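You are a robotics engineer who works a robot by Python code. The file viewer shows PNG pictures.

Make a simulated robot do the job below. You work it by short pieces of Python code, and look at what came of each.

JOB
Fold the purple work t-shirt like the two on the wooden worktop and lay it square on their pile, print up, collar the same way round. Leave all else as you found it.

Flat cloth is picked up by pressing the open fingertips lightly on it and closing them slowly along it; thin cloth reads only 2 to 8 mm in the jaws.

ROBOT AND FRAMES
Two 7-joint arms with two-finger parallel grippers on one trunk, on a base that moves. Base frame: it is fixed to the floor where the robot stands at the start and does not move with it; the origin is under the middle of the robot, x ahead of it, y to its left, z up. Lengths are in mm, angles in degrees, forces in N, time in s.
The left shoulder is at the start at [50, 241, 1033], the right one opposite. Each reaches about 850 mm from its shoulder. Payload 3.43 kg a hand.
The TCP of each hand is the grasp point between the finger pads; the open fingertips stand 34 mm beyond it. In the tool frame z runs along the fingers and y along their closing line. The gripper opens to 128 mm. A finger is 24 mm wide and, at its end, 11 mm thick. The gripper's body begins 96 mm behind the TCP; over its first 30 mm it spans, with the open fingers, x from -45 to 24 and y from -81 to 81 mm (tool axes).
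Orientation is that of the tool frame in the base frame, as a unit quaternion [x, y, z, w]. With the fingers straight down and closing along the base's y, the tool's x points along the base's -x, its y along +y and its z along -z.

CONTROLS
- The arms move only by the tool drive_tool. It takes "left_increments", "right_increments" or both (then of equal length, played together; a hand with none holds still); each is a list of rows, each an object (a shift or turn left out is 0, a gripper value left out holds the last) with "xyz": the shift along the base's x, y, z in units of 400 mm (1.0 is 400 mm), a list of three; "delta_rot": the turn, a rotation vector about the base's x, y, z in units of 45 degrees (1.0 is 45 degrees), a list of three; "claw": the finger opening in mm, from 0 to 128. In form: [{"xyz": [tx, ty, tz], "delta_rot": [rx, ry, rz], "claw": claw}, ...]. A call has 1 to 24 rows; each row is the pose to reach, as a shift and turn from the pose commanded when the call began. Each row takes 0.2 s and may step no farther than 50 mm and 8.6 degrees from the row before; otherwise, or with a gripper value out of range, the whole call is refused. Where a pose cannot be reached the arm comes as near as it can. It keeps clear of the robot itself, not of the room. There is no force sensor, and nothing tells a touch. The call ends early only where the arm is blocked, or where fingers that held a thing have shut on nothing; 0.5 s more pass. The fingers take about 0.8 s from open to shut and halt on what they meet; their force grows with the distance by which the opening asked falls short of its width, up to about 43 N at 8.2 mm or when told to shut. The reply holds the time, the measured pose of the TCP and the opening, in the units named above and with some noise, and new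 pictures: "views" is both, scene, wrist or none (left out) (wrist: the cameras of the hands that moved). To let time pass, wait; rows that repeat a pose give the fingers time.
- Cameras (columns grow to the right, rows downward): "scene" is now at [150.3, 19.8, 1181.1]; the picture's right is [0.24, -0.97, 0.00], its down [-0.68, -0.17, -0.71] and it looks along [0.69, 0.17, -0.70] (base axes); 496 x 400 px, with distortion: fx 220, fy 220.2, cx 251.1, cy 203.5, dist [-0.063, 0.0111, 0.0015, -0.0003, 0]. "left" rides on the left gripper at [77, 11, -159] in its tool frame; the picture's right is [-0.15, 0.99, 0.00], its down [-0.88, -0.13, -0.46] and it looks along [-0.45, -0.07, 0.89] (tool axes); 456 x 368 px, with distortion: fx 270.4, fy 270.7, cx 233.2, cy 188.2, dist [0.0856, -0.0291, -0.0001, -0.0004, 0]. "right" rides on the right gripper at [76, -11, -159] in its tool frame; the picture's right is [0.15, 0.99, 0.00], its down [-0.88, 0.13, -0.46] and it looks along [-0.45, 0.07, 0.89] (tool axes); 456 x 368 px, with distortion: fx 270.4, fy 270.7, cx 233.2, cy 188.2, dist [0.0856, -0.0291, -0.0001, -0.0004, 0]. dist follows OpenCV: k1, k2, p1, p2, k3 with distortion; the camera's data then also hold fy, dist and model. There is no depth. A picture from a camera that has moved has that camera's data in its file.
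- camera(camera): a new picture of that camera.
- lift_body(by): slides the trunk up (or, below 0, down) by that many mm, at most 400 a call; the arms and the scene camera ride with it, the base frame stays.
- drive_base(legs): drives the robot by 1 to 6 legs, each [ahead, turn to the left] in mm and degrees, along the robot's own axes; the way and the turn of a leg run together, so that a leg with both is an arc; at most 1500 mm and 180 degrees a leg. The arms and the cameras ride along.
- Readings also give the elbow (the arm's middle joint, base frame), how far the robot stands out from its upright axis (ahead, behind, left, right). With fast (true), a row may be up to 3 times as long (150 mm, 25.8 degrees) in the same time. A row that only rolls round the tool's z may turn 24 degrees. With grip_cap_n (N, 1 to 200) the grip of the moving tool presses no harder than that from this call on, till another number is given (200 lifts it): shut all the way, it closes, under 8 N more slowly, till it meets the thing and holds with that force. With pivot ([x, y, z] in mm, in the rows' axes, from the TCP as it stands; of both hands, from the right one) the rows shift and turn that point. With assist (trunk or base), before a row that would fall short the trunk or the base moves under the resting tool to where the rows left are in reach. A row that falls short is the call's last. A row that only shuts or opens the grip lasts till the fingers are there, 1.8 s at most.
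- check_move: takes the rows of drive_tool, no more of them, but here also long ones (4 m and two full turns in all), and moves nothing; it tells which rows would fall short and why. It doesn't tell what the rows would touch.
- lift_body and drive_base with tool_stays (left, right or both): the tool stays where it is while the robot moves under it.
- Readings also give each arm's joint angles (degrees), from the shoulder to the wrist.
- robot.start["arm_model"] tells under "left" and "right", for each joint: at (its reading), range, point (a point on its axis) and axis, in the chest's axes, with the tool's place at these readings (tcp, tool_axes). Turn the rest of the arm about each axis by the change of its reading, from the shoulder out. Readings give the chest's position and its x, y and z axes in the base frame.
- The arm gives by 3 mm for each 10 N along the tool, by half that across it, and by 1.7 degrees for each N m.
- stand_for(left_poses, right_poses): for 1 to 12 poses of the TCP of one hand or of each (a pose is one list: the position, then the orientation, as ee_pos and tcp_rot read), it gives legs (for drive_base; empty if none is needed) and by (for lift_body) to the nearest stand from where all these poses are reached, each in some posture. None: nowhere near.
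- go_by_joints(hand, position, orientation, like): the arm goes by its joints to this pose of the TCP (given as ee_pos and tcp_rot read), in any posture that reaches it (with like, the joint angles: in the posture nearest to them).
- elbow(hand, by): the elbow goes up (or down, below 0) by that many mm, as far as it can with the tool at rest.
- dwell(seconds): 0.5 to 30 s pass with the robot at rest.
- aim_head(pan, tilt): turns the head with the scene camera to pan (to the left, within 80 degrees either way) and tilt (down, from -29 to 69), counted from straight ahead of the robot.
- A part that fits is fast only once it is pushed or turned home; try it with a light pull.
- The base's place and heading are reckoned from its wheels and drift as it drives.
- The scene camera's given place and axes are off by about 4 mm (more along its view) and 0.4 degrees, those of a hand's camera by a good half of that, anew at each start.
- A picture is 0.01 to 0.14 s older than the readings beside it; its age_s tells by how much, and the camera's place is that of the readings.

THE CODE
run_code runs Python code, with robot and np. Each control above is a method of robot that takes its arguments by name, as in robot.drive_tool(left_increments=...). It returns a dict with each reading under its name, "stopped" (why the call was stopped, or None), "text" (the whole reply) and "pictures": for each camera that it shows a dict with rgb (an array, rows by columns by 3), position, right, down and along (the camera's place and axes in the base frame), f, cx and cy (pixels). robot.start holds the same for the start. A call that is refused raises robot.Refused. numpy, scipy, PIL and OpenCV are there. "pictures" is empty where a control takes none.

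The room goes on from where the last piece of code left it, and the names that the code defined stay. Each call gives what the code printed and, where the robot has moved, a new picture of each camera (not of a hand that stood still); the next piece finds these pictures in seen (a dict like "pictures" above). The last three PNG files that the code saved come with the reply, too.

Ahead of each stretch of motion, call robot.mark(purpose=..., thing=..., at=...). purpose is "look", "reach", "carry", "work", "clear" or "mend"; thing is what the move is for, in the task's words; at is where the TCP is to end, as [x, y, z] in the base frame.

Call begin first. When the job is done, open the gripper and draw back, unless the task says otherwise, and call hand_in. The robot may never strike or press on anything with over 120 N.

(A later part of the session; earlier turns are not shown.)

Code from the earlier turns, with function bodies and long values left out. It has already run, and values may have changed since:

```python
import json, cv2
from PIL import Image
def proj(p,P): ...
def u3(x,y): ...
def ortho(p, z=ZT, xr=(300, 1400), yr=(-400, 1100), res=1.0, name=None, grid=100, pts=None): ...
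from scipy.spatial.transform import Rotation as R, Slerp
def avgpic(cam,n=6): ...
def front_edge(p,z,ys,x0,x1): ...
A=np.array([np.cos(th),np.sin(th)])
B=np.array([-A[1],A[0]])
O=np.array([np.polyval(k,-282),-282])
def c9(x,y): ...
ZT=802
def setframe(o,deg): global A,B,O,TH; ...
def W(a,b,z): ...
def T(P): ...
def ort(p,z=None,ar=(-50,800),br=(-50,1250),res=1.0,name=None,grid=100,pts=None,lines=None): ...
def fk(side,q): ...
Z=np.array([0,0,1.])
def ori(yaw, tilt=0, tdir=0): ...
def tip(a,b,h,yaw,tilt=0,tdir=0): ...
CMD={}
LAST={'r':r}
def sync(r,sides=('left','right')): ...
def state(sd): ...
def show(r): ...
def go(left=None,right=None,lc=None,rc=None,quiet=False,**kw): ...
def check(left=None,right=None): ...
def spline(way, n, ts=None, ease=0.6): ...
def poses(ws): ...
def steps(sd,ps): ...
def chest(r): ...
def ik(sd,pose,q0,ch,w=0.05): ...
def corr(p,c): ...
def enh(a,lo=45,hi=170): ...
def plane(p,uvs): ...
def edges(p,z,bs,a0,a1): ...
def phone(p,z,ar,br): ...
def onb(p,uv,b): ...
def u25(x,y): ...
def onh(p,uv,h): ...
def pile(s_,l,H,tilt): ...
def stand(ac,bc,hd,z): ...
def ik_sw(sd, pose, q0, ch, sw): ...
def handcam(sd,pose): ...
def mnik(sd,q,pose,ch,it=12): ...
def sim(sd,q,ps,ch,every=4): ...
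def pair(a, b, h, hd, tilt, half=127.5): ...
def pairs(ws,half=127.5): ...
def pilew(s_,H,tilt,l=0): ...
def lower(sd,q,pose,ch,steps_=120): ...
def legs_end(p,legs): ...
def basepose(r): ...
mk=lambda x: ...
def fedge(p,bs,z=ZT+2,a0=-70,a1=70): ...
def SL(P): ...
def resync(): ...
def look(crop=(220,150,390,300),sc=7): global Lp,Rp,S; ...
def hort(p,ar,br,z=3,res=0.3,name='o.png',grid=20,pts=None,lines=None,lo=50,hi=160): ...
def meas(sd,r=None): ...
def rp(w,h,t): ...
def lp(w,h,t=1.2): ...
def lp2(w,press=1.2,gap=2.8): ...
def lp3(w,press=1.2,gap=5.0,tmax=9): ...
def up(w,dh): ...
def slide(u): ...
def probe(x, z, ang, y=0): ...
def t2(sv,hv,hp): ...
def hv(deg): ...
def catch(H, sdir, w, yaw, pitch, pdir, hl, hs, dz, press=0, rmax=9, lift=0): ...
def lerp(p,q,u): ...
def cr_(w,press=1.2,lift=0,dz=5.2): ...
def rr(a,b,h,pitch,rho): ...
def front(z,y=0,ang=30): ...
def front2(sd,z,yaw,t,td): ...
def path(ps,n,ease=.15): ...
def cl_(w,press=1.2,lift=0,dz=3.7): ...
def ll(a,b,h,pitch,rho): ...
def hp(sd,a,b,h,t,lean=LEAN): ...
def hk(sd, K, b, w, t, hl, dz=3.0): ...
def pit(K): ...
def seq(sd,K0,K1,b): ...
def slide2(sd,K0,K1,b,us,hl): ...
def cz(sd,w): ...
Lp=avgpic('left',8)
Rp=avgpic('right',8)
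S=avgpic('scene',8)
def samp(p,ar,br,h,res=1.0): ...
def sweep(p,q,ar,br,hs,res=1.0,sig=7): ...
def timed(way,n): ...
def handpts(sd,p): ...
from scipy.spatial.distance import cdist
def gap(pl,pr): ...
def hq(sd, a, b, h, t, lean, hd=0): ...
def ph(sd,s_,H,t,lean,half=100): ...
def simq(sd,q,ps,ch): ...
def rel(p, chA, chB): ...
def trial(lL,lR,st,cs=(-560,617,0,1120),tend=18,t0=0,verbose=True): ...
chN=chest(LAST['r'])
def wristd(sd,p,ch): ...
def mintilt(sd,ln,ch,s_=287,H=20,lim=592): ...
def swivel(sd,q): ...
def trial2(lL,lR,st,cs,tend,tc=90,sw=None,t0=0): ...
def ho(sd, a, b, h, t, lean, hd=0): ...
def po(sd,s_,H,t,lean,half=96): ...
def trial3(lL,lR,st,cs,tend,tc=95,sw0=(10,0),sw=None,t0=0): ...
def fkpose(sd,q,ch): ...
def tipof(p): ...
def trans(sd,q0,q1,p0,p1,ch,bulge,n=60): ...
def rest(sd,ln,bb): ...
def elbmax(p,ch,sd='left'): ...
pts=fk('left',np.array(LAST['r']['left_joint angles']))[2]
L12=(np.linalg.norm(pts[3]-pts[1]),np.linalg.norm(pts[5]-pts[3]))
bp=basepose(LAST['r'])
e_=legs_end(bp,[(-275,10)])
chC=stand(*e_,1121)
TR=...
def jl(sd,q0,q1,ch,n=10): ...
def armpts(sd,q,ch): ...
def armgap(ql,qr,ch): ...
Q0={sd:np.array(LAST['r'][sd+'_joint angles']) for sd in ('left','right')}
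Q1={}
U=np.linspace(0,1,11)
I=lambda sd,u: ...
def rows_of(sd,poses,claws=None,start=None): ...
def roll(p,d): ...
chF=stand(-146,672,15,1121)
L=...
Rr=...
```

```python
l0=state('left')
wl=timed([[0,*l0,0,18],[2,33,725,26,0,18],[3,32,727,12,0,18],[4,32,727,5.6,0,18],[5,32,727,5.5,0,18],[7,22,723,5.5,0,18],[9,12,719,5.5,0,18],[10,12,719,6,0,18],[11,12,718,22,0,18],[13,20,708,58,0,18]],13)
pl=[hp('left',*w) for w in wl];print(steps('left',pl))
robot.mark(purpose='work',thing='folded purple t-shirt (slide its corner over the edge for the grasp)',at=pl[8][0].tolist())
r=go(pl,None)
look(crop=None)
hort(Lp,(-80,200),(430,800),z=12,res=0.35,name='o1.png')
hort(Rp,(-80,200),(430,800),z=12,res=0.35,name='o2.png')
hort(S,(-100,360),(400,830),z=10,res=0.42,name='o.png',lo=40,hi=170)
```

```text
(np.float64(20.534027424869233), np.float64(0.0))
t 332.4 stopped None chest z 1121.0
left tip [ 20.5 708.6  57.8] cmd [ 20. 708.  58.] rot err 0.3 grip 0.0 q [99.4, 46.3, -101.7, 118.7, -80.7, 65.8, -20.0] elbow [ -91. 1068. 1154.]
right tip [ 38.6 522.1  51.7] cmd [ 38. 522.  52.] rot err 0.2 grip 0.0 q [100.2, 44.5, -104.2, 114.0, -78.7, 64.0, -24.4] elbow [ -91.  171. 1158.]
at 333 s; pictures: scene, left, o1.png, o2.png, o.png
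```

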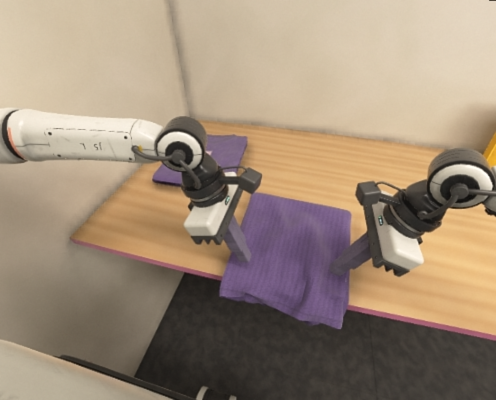

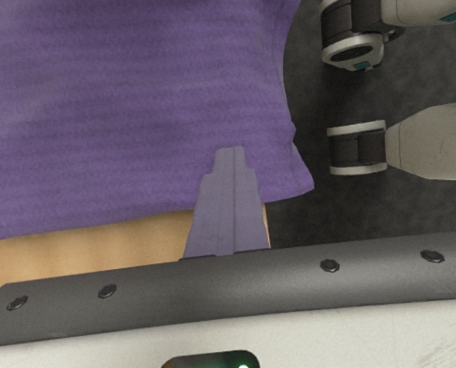

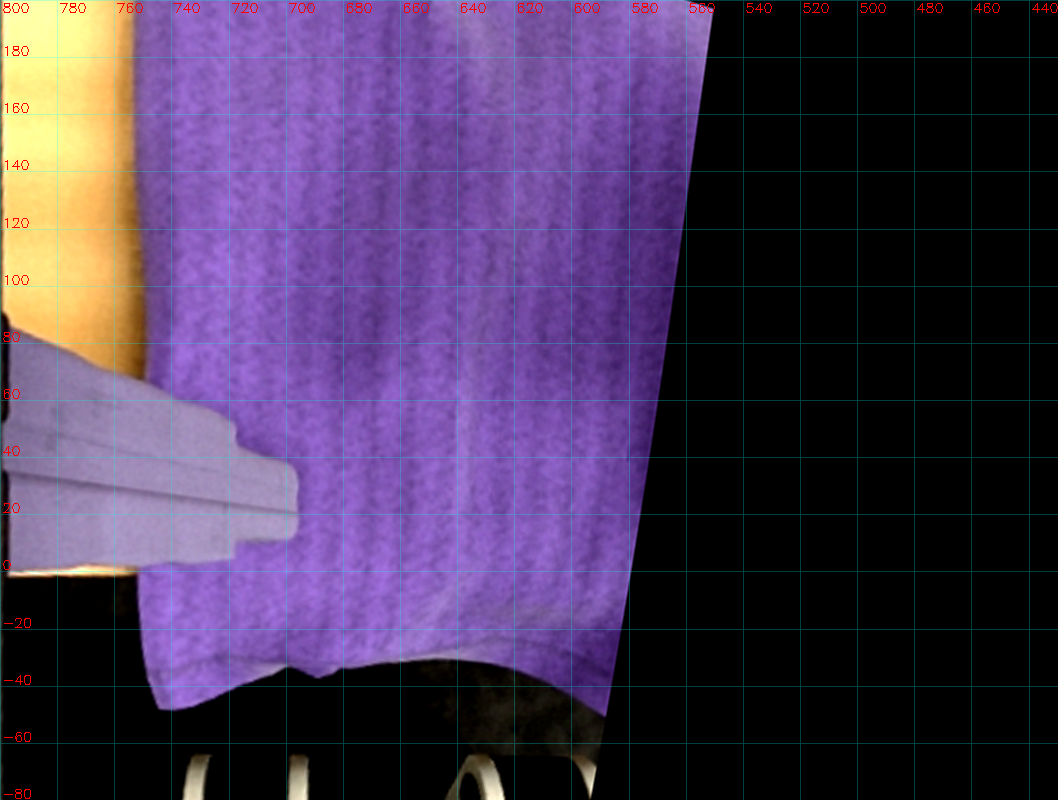

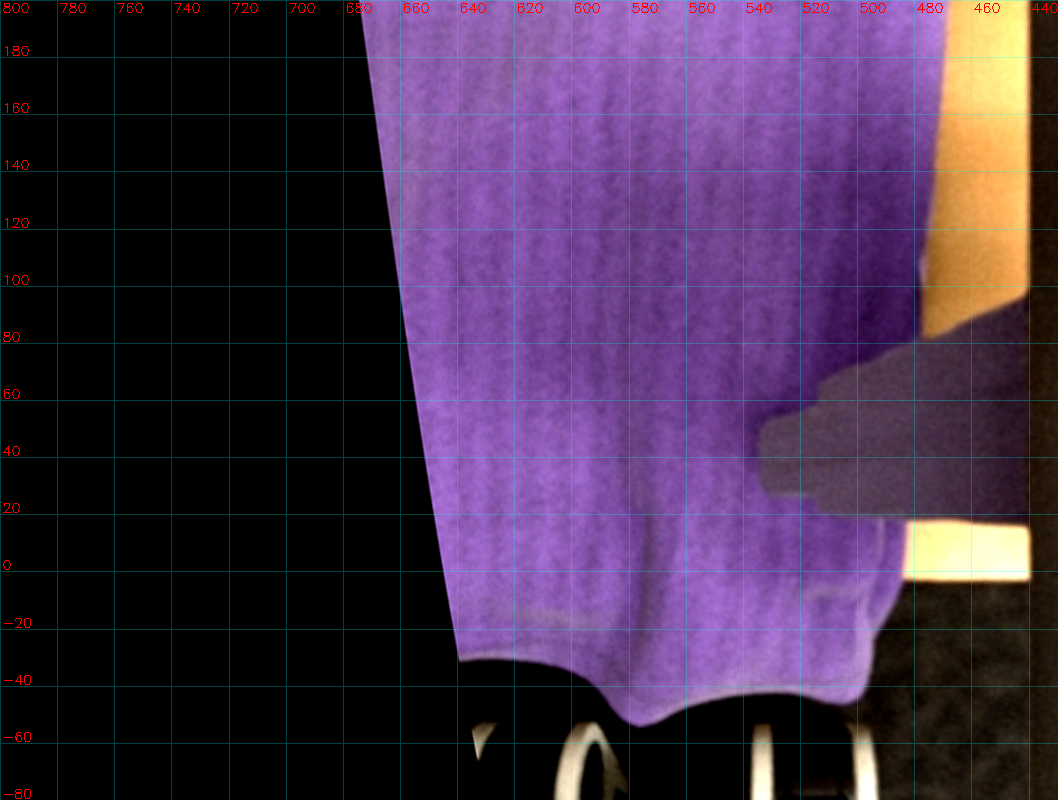

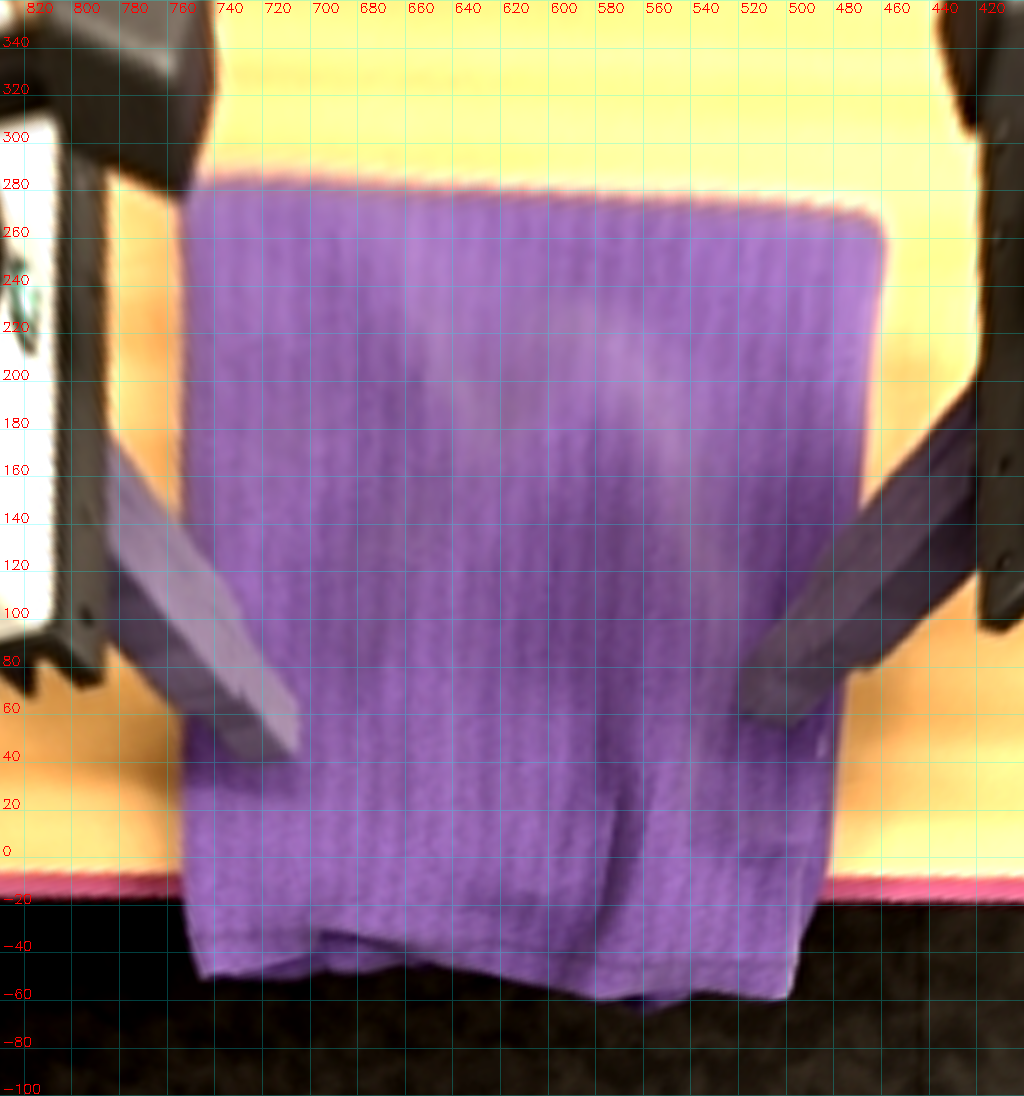

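```python
robot.mark(purpose='reach',thing='folded purple t-shirt (its two shoulder corners)',at=ho('left',-12,715,0,90,-10)[0].tolist())
r=robot.drive_base(legs=[[-275,10]]);print(r['stopped'],r['time_s'])
r=robot.dwell(seconds=0.5);LAST['r']=r;sync(r);show(r);print(basepose(r))
look(crop=None)
hort(S,(-140,700),(400,1230),z=0,res=0.75,name='o.png',lo=30,hi=220,grid=50)
Image.fromarray(cv2.resize(S['rgb'],None,fx=2.5,fy=2.5,interpolation=cv2.INTER_CUBIC)).save('s.png')
```

```text
None 334.4
t 334.9 stopped None chest z 1121.0
left tip [-273.   749.4   57.7] cmd [-273.   749.4   57.7] rot err 0.0 grip 0.0 q [99.4, 46.3, -101.7, 118.7, -80.7, 65.7, -20.0] elbow [-444. 1085. 1154.]
right tip [-224.1  568.9   51.6] cmd [-224.1  568.9   51.6] rot err 0.0 grip 0.0 q [100.1, 44.5, -104.2, 114.0, -78.7, 64.0, -24.3] elbow [-293.  202. 1158.]
[-643.10319456  594.87561688    9.24650718]
at 335 s; pictures: scene, right, left, h.png, o.png, s.png
```

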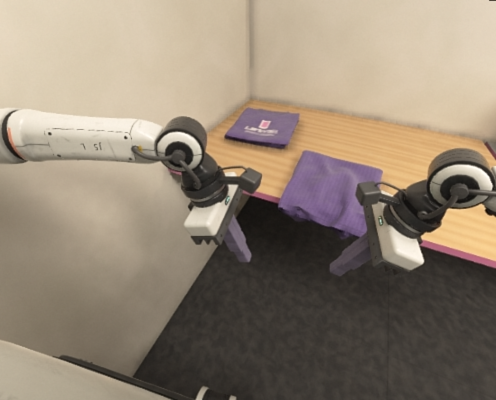

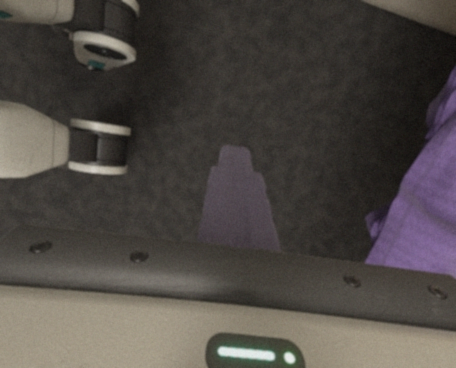

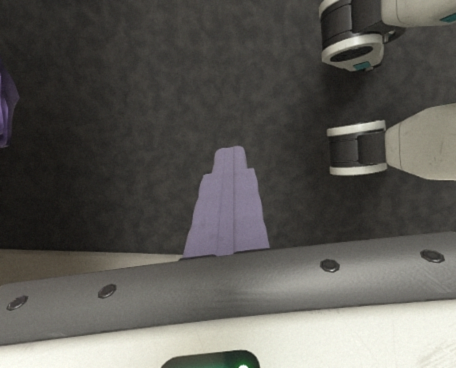

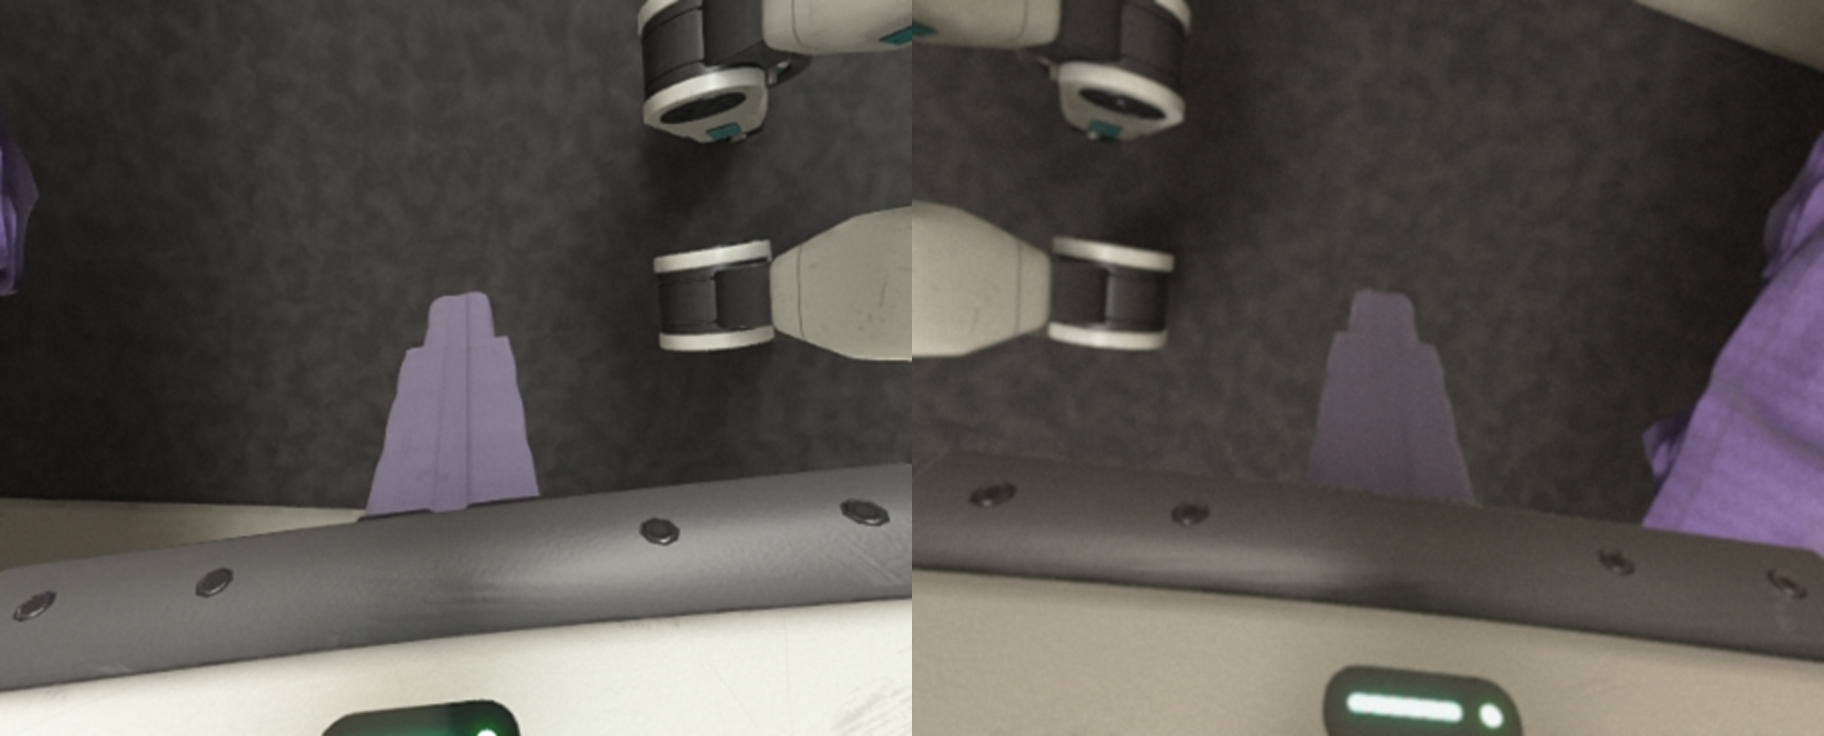

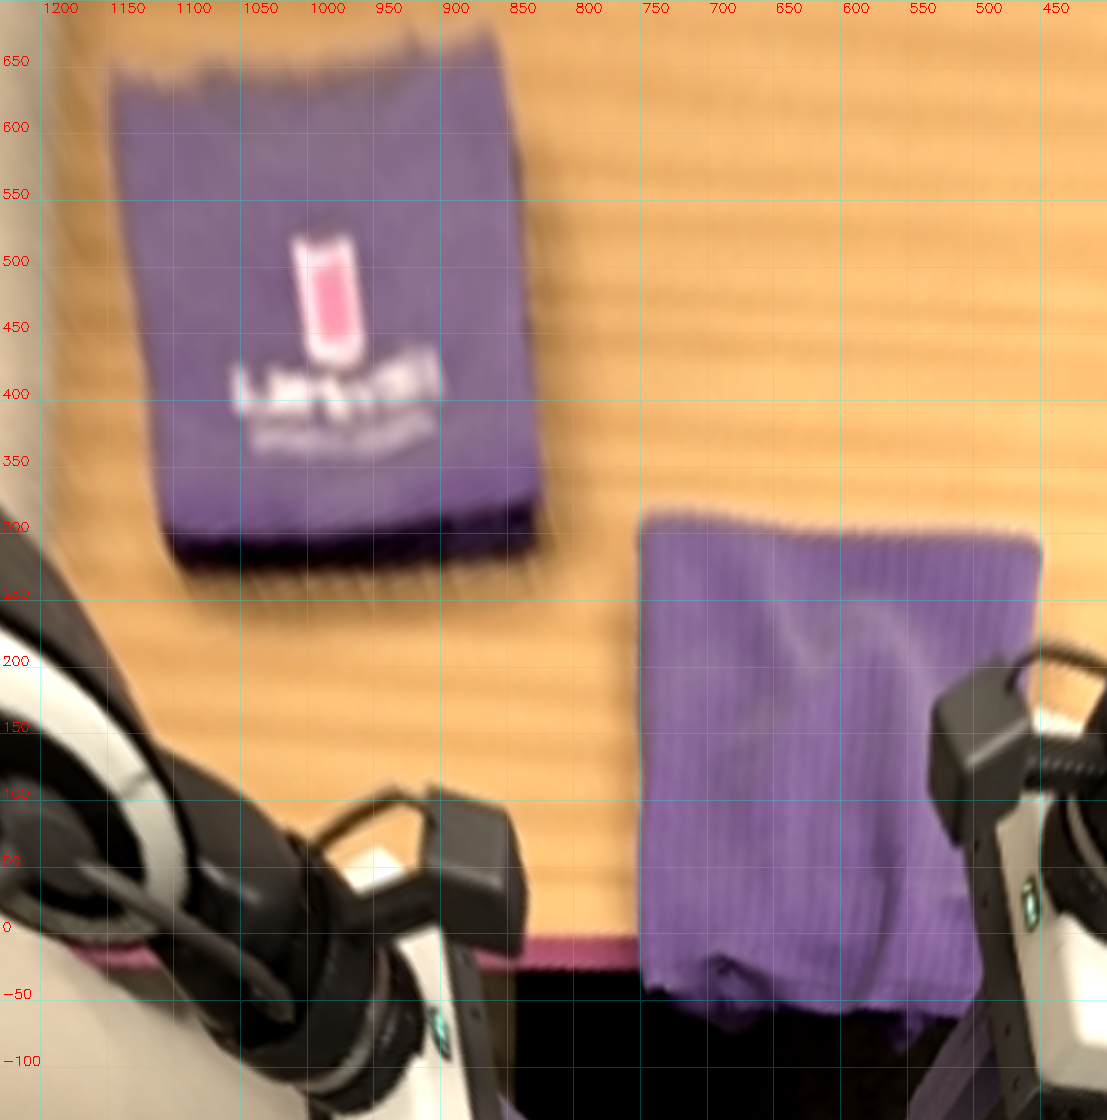

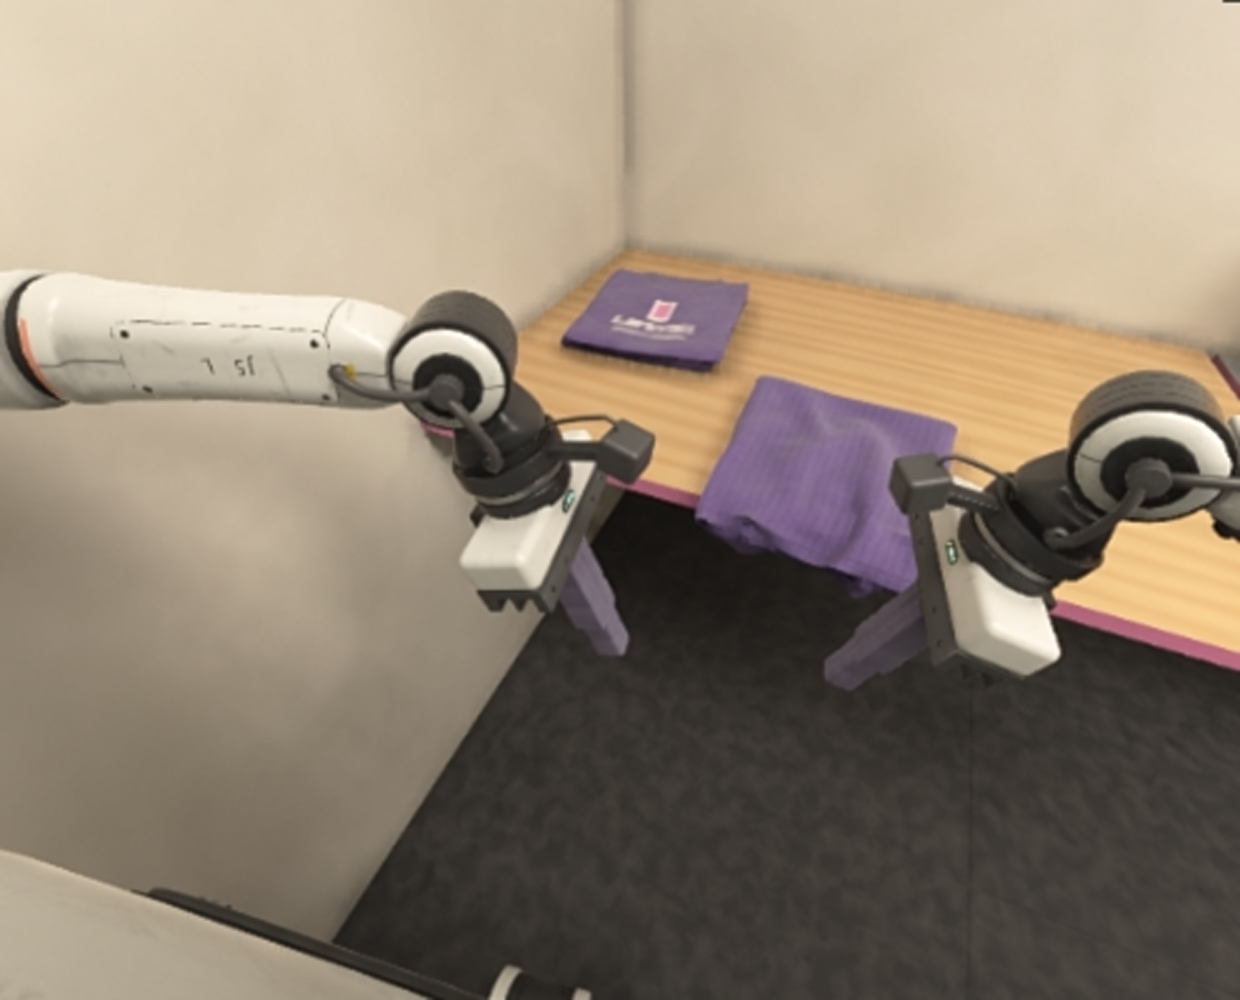

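```python
for uv in [(10,250),(90,252),(170,254)]: print('wall foot',np.round(onh(Lp,uv,-ZT),0))
for uv in [(135,377),(200,278),(215,255)]: print('wall foot scene',np.round(onh(S,uv,-ZT),0))
for uv in [(250,100),(230,115),(212,130)]: print('wall at worktop',np.round(onh(S,uv,0),0))
chC=chest(LAST['r']);TR={};BL,BR=713,524;LL,LR=-10,15;HD=-2
for sd,ln,bb,s0,bl in (('left',LL,BL,-20,(45,-70,40)),('right',LR,BR,-5,(20,-60,20))):
    pre=ho(sd,-100,bb-88*np.tan(np.radians(abs(ln)+HD)),-8,90,ln,HD)
    q1,er,e=ik_sw(sd,pre,np.array([50,20,-90,100,-50,-80,30.]),chC,s0)
    q0=np.array(LAST['r'][sd+'_joint angles'])
    ps,Q=trans(sd,q0,q1,CMD[sd],pre,chC,bl);TR[sd]=ps
    o=simq(sd,q0,ps,chC)
    print(sd,round(er),q1.round(),'sim end',o[-1][0].round(),'tips',[tipof(p).round().astype(int).tolist() for p in ps[::10]])
    if sd=='left': print('   elbow bound',[int(elbmax(p,chC)) for p in ps[::5]])
pl=path(TR['left'],24,ease=.12);pr=path(TR['right'],24,ease=.12);print(gap(pl,pr),steps('left',pl),steps('right',pr))
c=check(pl,pr)
```

```text
wall foot [ 682. 1203. -802.]
wall foot [ 354. 1202. -802.]
wall foot [  21. 1200. -802.]
wall foot scene [-590. 1192. -802.]
wall foot scene [ -34. 1178. -802.]
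wall foot scene [ 146. 1175. -802.]
wall at worktop [ 751. 1178.    0.]
wall at worktop [ 505. 1186.    0.]
wall at worktop [ 318. 1184.    0.]
left 0 [  45.   15. -103.   91.  -47.  -88.   19.] sim end [ 21.  14. -71.  91. -68. -67.   5.] tips [[-273, 749, 58], [-222, 706, 67], [-176, 673, 70], [-141, 655, 65], [-119, 656, 49], [-106, 674, 23], [-100, 701, -8]]
   elbow bound [1087, 1103, 1111, 1112, 1108, 1099, 1086, 1070, 1053, 1032, 1008, 978, 936]
right 0 [ 39.  46. -98. 109. -60. -77.  27.] sim end [-22.  -5.  -5. 109. -23.   3. -74.] tips [[-224, 569, 52], [-193, 528, 52], [-165, 495, 49], [-142, 476, 42], [-124, 473, 29], [-111, 485, 12], [-100, 504, -8]]
[119. 145. 153. 150. 147. 146. 144. 144. 144. 145. 144. 144. 144. 144.
 145. 147. 151. 155. 161. 167. 172. 162. 142. 117.] (np.float64(10.731643848416144), np.float64(7.622924874870424)) (np.float64(17.62419827602669), np.float64(7.427244208924703))
every row is in reach
at 335 s; pictures: scene
```

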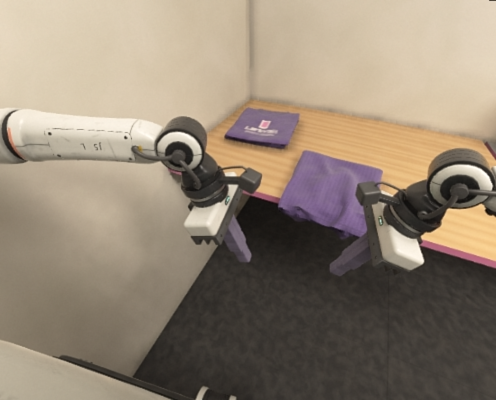

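```python
r=LAST['r'];print(r['stands out'],chC[1].T@(np.array(r['left_elbow'])-chC[0]),chC[1].T@(np.array(r['right_elbow'])-chC[0]))
sd='left';ln=LL;bb=BL
pre=ho(sd,-100,bb-88*np.tan(np.radians(abs(ln)+HD)),-8,90,ln,HD)
base=TR['left'];U=np.linspace(0,1,61)
def shifted(ps,amp,pw=.6): return [(p[0]+(amp[0]*A+amp[1]*B+amp[2]*Z)*np.sin(np.pi*min(1,u/0.75)**pw),p[1]) for p,u in zip(ps,U)]
for amp in [(30,-30,0),(45,-35,5),(60,-30,5)]:
    ps=shifted(base,amp,.75);o=simq('left',np.array(r['left_joint angles']),ps,chC)
    pl=path(ps,24,ease=.12)
    print(amp,[int(elbmax(p,chC)) for p in ps[::4]],o[-1][0].round(),gap(pl,pr).min(),steps('left',pl),[tipof(p).round().astype(int).tolist() for p in ps[::10]])
```

```text
[480.0, 280.0, 520.0, 510.0] [275.71202 451.67072  33.07924] [ 282.05002 -444.45408   37.04364]
(30, -30, 0) [1087, 1088, 1090, 1091, 1089, 1085, 1079, 1071, 1063, 1054, 1045, 1035, 1018, 997, 971, 936] [ 31.  16. -85.  91. -59. -76.  10.] 110.0 (np.float64(20.103978731890074), np.float64(7.622924874870424)) [[-273, 749, 58], [-196, 681, 67], [-147, 643, 70], [-119, 633, 65], [-111, 648, 49], [-106, 674, 23], [-100, 701, -8]]
(45, -35, 5) [1087, 1084, 1084, 1083, 1081, 1077, 1072, 1065, 1059, 1051, 1043, 1035, 1018, 997, 971, 936] [ 31.  16. -84.  91. -60. -76.  10.] 108.0 (np.float64(24.07476998909601), np.float64(7.622924874870424)) [[-273, 749, 58], [-183, 677, 71], [-132, 638, 75], [-108, 629, 69], [-107, 647, 50], [-106, 674, 23], [-100, 701, -8]]
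(60, -30, 5) [1087, 1082, 1081, 1079, 1077, 1073, 1068, 1063, 1057, 1050, 1043, 1035, 1018, 997, 971, 936] [ 24.  15. -76.  91. -65. -70.   7.] 108.0 (np.float64(26.703217184447155), np.float64(7.622924874870424)) [[-273, 749, 58], [-171, 681, 71], [-117, 643, 75], [-97, 633, 69], [-103, 648, 50], [-106, 674, 23], [-100, 701, -8]]
at 335 s; pictures: none, as the robot has not moved
```

```python
pl=path(shifted(base,(45,-35,5),.75),24,ease=.12)
c=robot.check_move(left_increments=rows_of('left',pl),right_increments=rows_of('right',pr));print(c['text'])
if 'every row' in c['text']:
    cl=[None]*15+[84]*9
    r=go(pl,pr,lc=cl,rc=cl)
    look(crop=(260,130,440,290))
```

```text
every row is in reach
t 342.2 stopped None chest z 1120.5
left tip [-101.6  700.    -8.1] cmd [-100.   700.6   -8. ] rot err 0.2 grip 84.0 q [32.3, 15.8, -86.0, 91.0, -58.3, -77.7, 10.6] elbow [-483.  931.  864.]
right tip [-100.5  503.3   -8.2] cmd [-100.   503.7   -8. ] rot err 0.2 grip 84.0 q [-18.3, 12.4, -18.4, 109.0, -92.1, -17.5, 7.7] elbow [-622.  292.  826.]
at 342 s; pictures: scene, right, left, z.png, h.png
```

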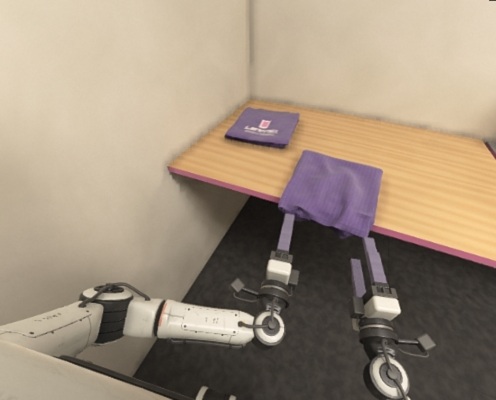

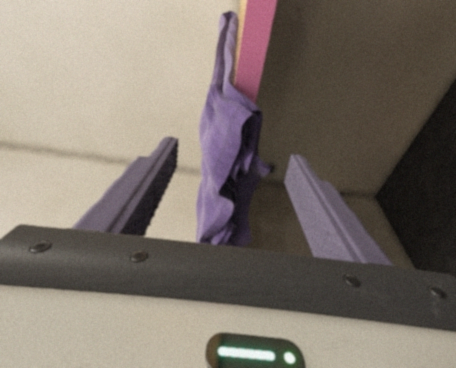

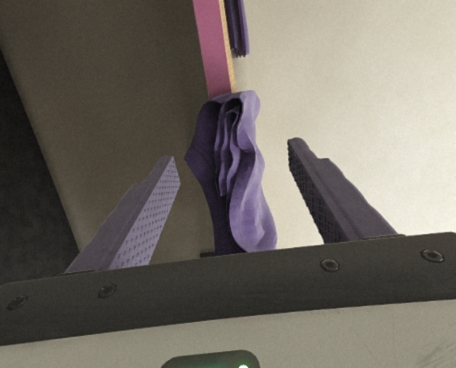

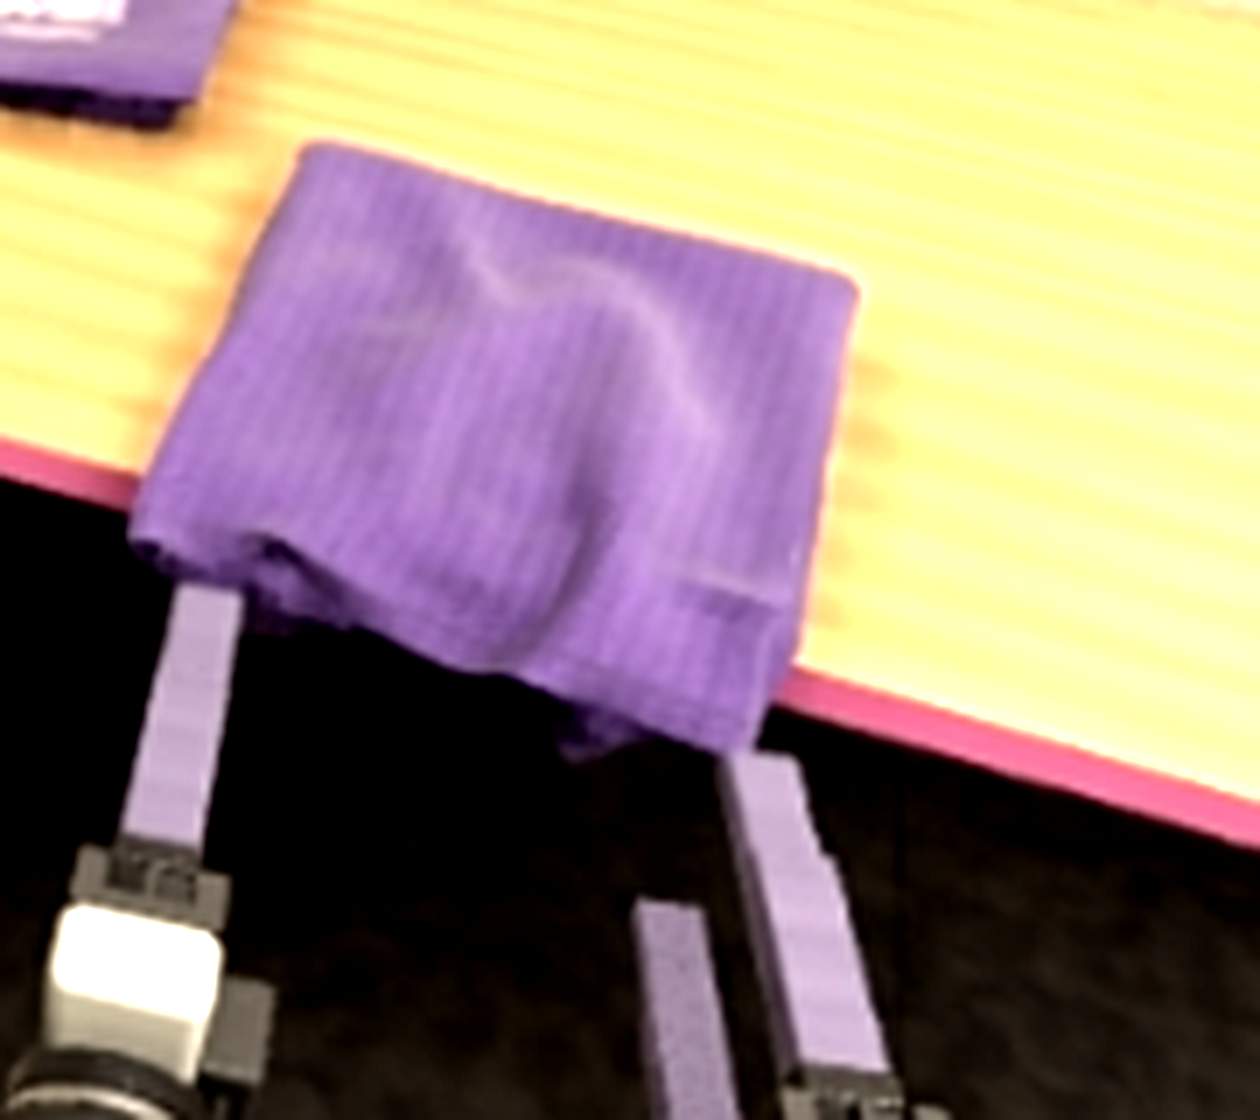

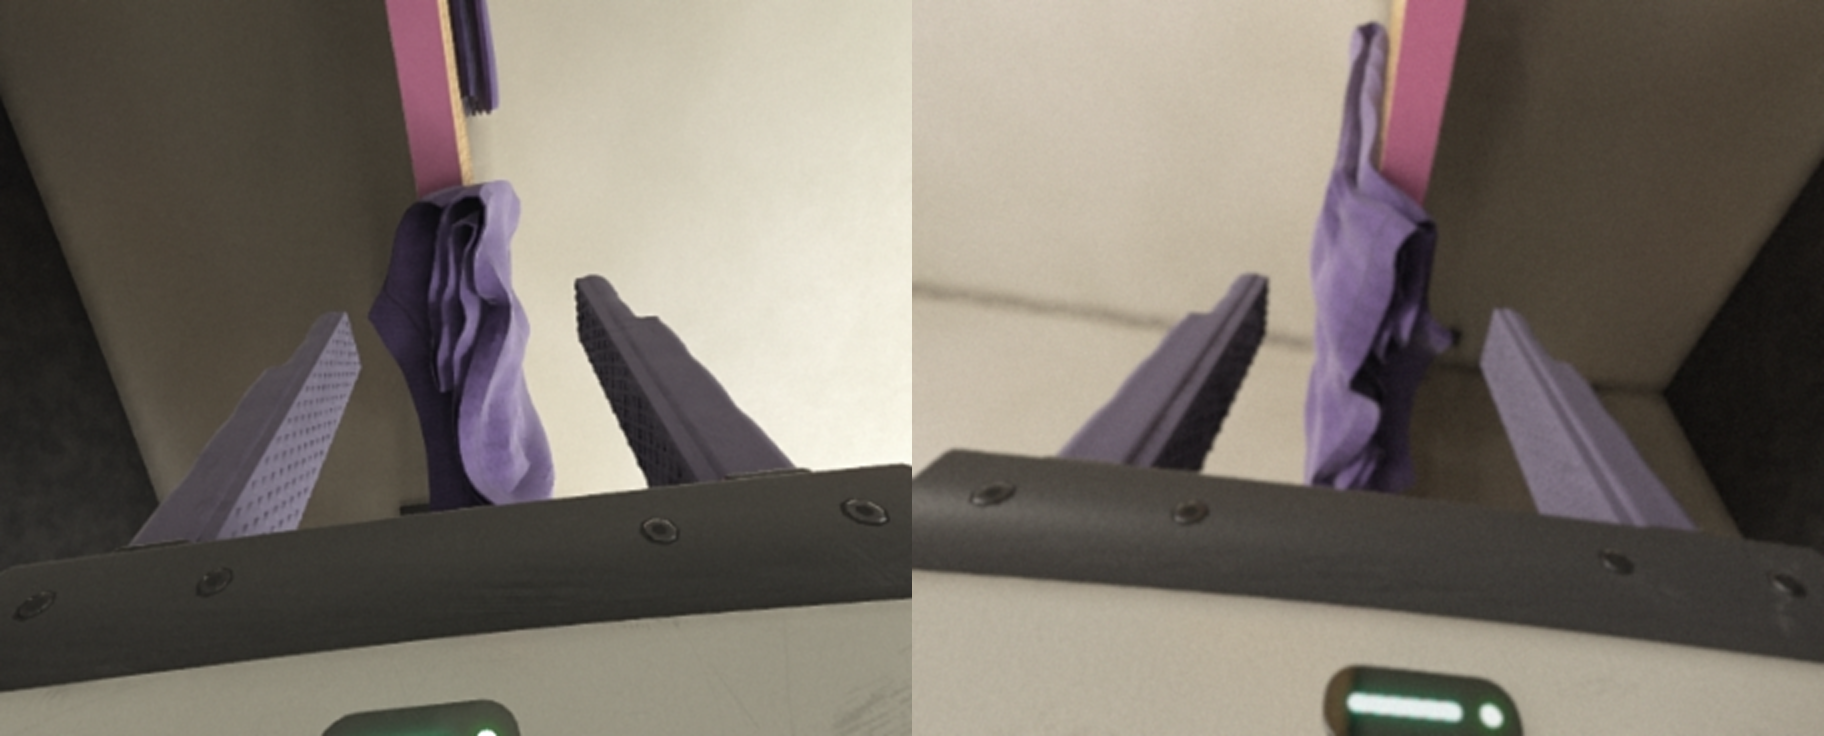

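```python
def elev(p,a,br,hr,res=0.25,name='e.png',grid=20,lo=15,hi=170,pts=None):
    hs=np.arange(hr[1],hr[0],-res);bs=np.arange(br[1],br[0],-res);HH,BB=np.meshgrid(hs,bs,indexing='ij')
    P=O+a*A+BB.reshape(-1,1)*B+(ZT+HH.reshape(-1,1))*Z
    uv=proj(p,P).astype(np.float32);src=(255*np.clip((p['rgb'].astype(float)-lo)/(hi-lo),0,1)**.7).astype(np.uint8)
    g=cv2.remap(src,uv[:,0].reshape(HH.shape),uv[:,1].reshape(HH.shape),cv2.INTER_CUBIC);ov=g.copy()
    px=lambda b,h:(int(round((br[1]-b)/res)),int(round((hr[1]-h)/res)))
    ha=range(int(np.ceil(hr[0]/grid)*grid),hr[1]+1,grid);ba=range(int(np.ceil(br[0]/grid)*grid),br[1]+1,grid)
    for h in ha: cv2.line(ov,px(br[0],h),px(br[1],h),(0,255,255),1)
    for b in ba: cv2.line(ov,px(b,hr[0]),px(b,hr[1]),(0,255,255),1)
    g=cv2.addWeighted(ov,.25,g,.75,0)
    for h in ha: cv2.putText(g,str(h),(2,px(0,h)[1]-2),0,.45,(255,0,0),1)
    for b in ba: cv2.putText(g,str(b),(px(b,0)[0]+2,12),0,.45,(255,0,0),1)
    if name: Image.fromarray(g).save(name)
    return g
Lp=avgpic('left',8);Rp=avgpic('right',8)
e1=elev(Lp,-30,(460,790),(-85,60),name=None);e2=elev(Rp,-30,(460,790),(-85,60),name=None)
Image.fromarray(np.vstack([e1,e2])).save('e.png')
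print(T(Lp['position'])-[0,0,ZT],T(Rp['position'])-[0,0,ZT])
```

```text
[[-304.4893356   748.02637437    3.        ]] [[-272.97483001  384.39187939    2.6       ]]
at 342 s; pictures: e.png
```

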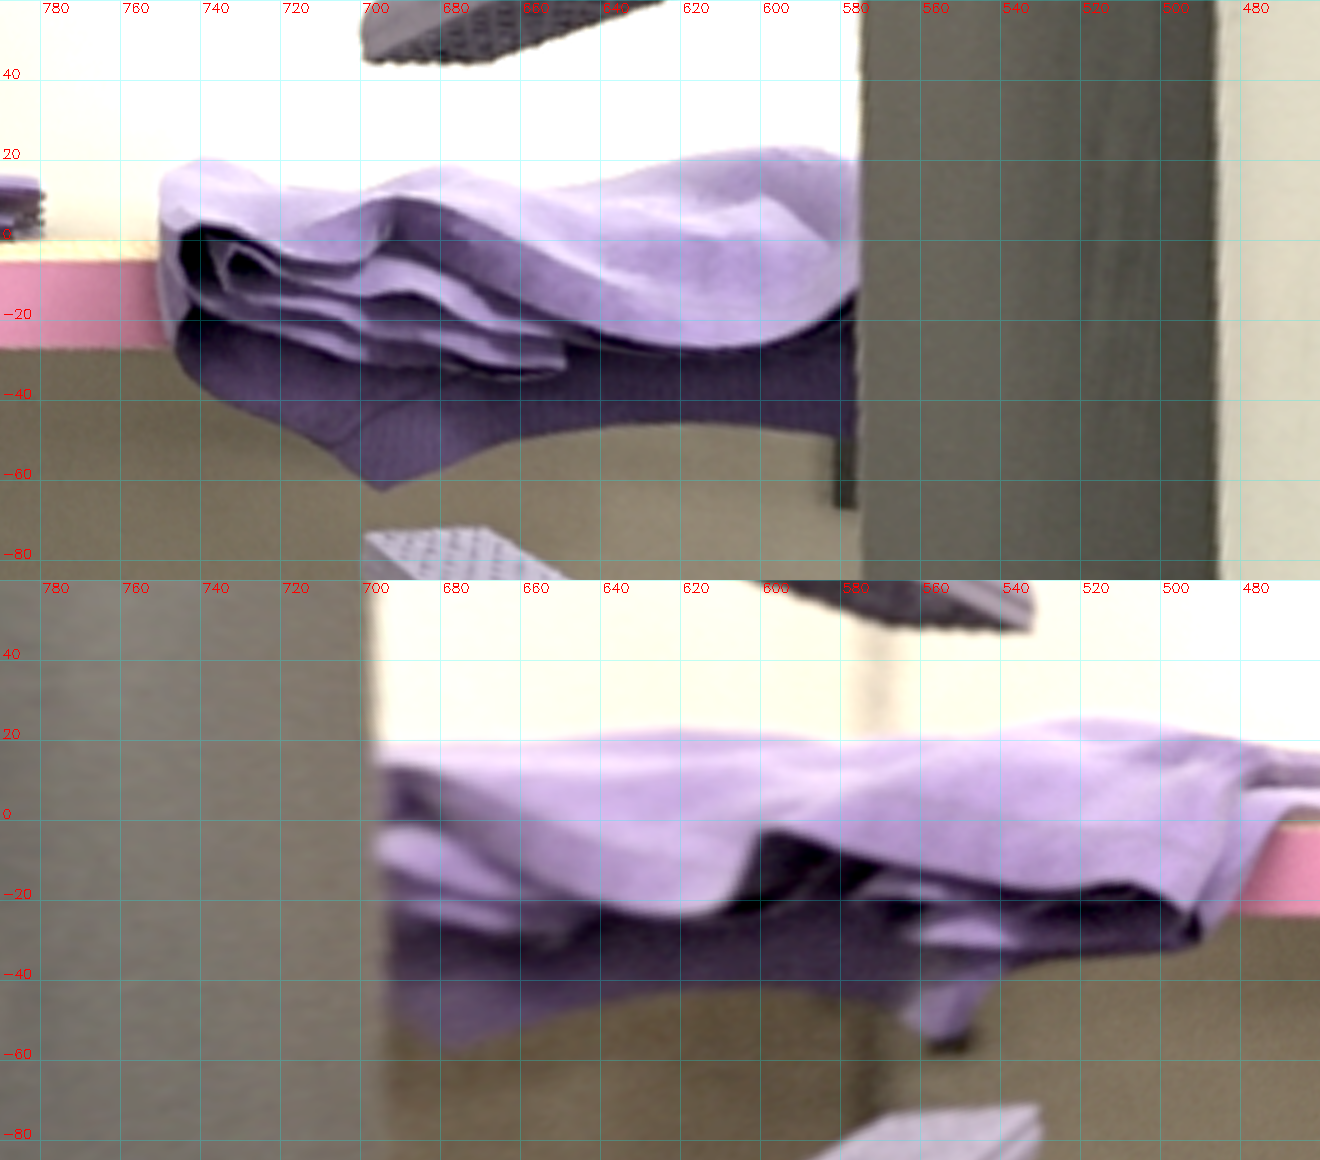

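```python
BL,BR=716,524
def hK(sd,Ka,Kh,w,t,b0=None):
    # pose from the place of the lower finger's upper tip edge (Ka,Kh), opening w, pitch t; the hand travels along its own heading
    ln=LL if sd=='left' else LR;b0=(BL if sd=='left' else BR) if b0 is None else b0
    n=np.array([np.cos(np.radians(t)),np.sin(np.radians(t))]);a,h=np.array([Ka,Kh])+n*w/2
    return ho(sd,a,b0+(a+22)*np.tan(np.radians(abs(ln)+HD))*(1 if a<-22 else .5),h,t,ln,HD)
K=timed([[0,-100,-50,84,90],[3,-66,-66,106,98],[6,-12,-68,106,102],[8,14,-64,106,102],[10,14,-48,100,102],[12,2,-37,88,102],[14,-13,-29,78,102],[15,-14.5,-22,74,102],[17,-14.5,-10,74,102]],17)
pl=[hK('left',*k) for k in K];pr=[hK('right',*k) for k in K]
print(K.round());print(steps('left',pl),steps('right',pr),gap(pl,pr).min())
print([tipof(p).round().tolist() for p in pl[::2]]);print([tipof(p).round().tolist() for p in pr[::2]])
c=robot.check_move(left_increments=rows_of('left',pl),right_increments=rows_of('right',pr));print(c['text'])
S=avgpic('scene',6);hort(S,(-70,50),(380,860),z=0,res=0.4,name='o.png',lo=20,hi=230,grid=10)
```

```text
[[-91. -57.  95.  93.]
 [-79. -63. 103.  96.]
 [-66. -66. 106.  98.]
 [-49. -67. 106. 100.]
 [-30. -68. 106. 101.]
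 [-12. -68. 106. 102.]
 [  5. -67. 106. 102.]
 [ 14. -64. 106. 102.]
 [ 14. -57. 104. 102.]
 [ 14. -48. 100. 102.]
 [ 10. -42.  94. 102.]
 [  2. -37.  88. 102.]
 [ -7. -33.  83. 102.]
 [-13. -29.  78. 102.]
 [-14. -22.  74. 102.]
 [-14. -16.  74. 102.]
 [-14. -10.  74. 102.]]
(np.float64(18.62985746938428), np.float64(3.1597163071771432)) (np.float64(18.92052739657977), np.float64(3.160238832067004)) 111.0
[[-93.0, 706.0, -10.0], [-73.0, 709.0, -14.0], [-40.0, 713.0, -16.0], [-6.0, 717.0, -15.0], [3.0, 718.0, -6.0], [-0.0, 718.0, 4.0], [-15.0, 716.0, 7.0], [-22.0, 716.0, 14.0], [-22.0, 716.0, 26.0]]
[[-93.0, 508.0, -10.0], [-73.0, 512.0, -14.0], [-40.0, 520.0, -16.0], [-6.0, 526.0, -15.0], [3.0, 527.0, -6.0], [-0.0, 527.0, 4.0], [-15.0, 525.0, 7.0], [-22.0, 524.0, 14.0], [-22.0, 524.0, 26.0]]
every row is in reach
at 342 s; pictures: scene, o.png
```

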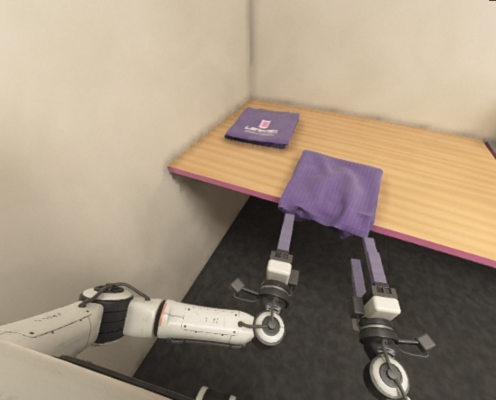

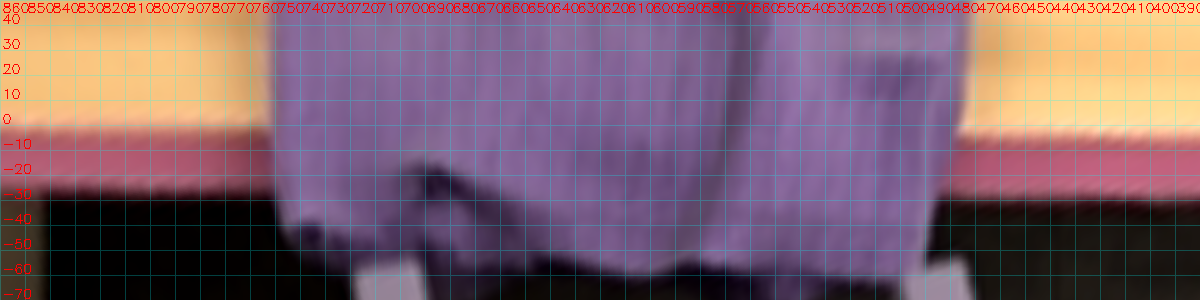

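```python
r=LAST['r']
for sd in ('left','right'):
    p=np.array(r[sd+'_ee_pos']);o=R.from_quat(r[sd+'_tcp_rot']);sg=np.sign(o.apply([0,1,0])[2])
    for x in (-12,12):
        P=p+o.apply([x,sg*(42+11),34]);print(sd,np.round(onh(S,proj(S,P)[0],0),1))
hort(S,(-80,30),(440,800),z=0,res=0.28,name='o.png',lo=10,hi=230,grid=20)
```

```text
left [-57.5 693.5   0. ]
left [-61.3 719.8   0. ]
right [-61.2 502.1   0. ]
right [-55.2 476.2   0. ]
at 342 s; pictures: o.png
```

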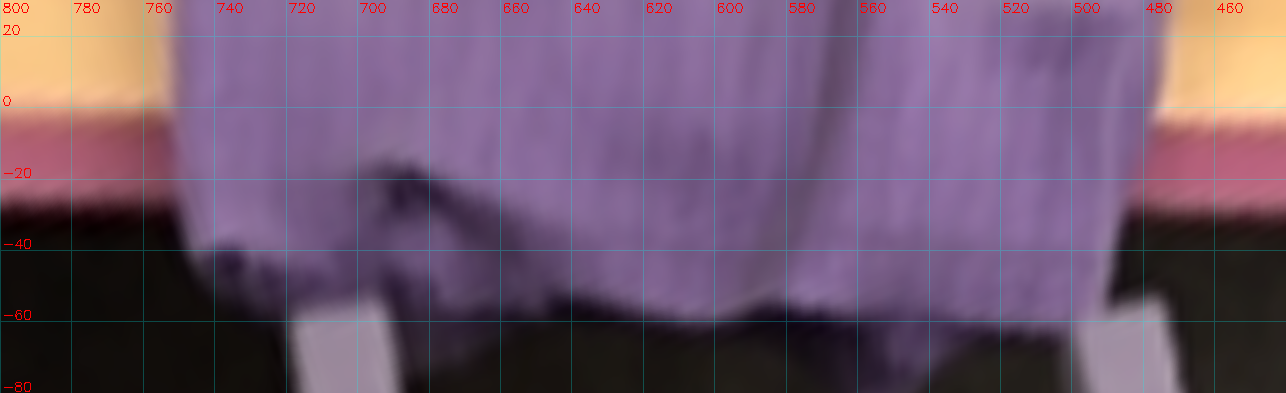

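```python
pl=[hK('left',*k) for k in K];pr=[hK('right',k[0]-1.0*min(1,i/6),*k[1:]) for i,k in enumerate(K)]
cl=[106]*8+list(K[8:,2])
r=go(pl,pr,lc=cl,rc=cl)
look(crop=(260,140,420,280))
```

```text
t 346.0 stopped None chest z 1121.3
left tip [-24.  715.2  26.3] cmd [-22.2 716.   26.2] rot err 0.3 grip 74.0 q [39.1, 10.3, -84.8, 71.9, -66.8, -71.9, 26.0] elbow [-445.  908.  883.]
right tip [-23.8 523.6  25.8] cmd [-23.2 523.7  26.2] rot err 0.4 grip 74.4 q [0.0, 15.7, -26.6, 91.9, -113.1, -27.4, 32.6] elbow [-526.  293.  820.]
at 346 s; pictures: scene, right, left, z.png, h.png
```

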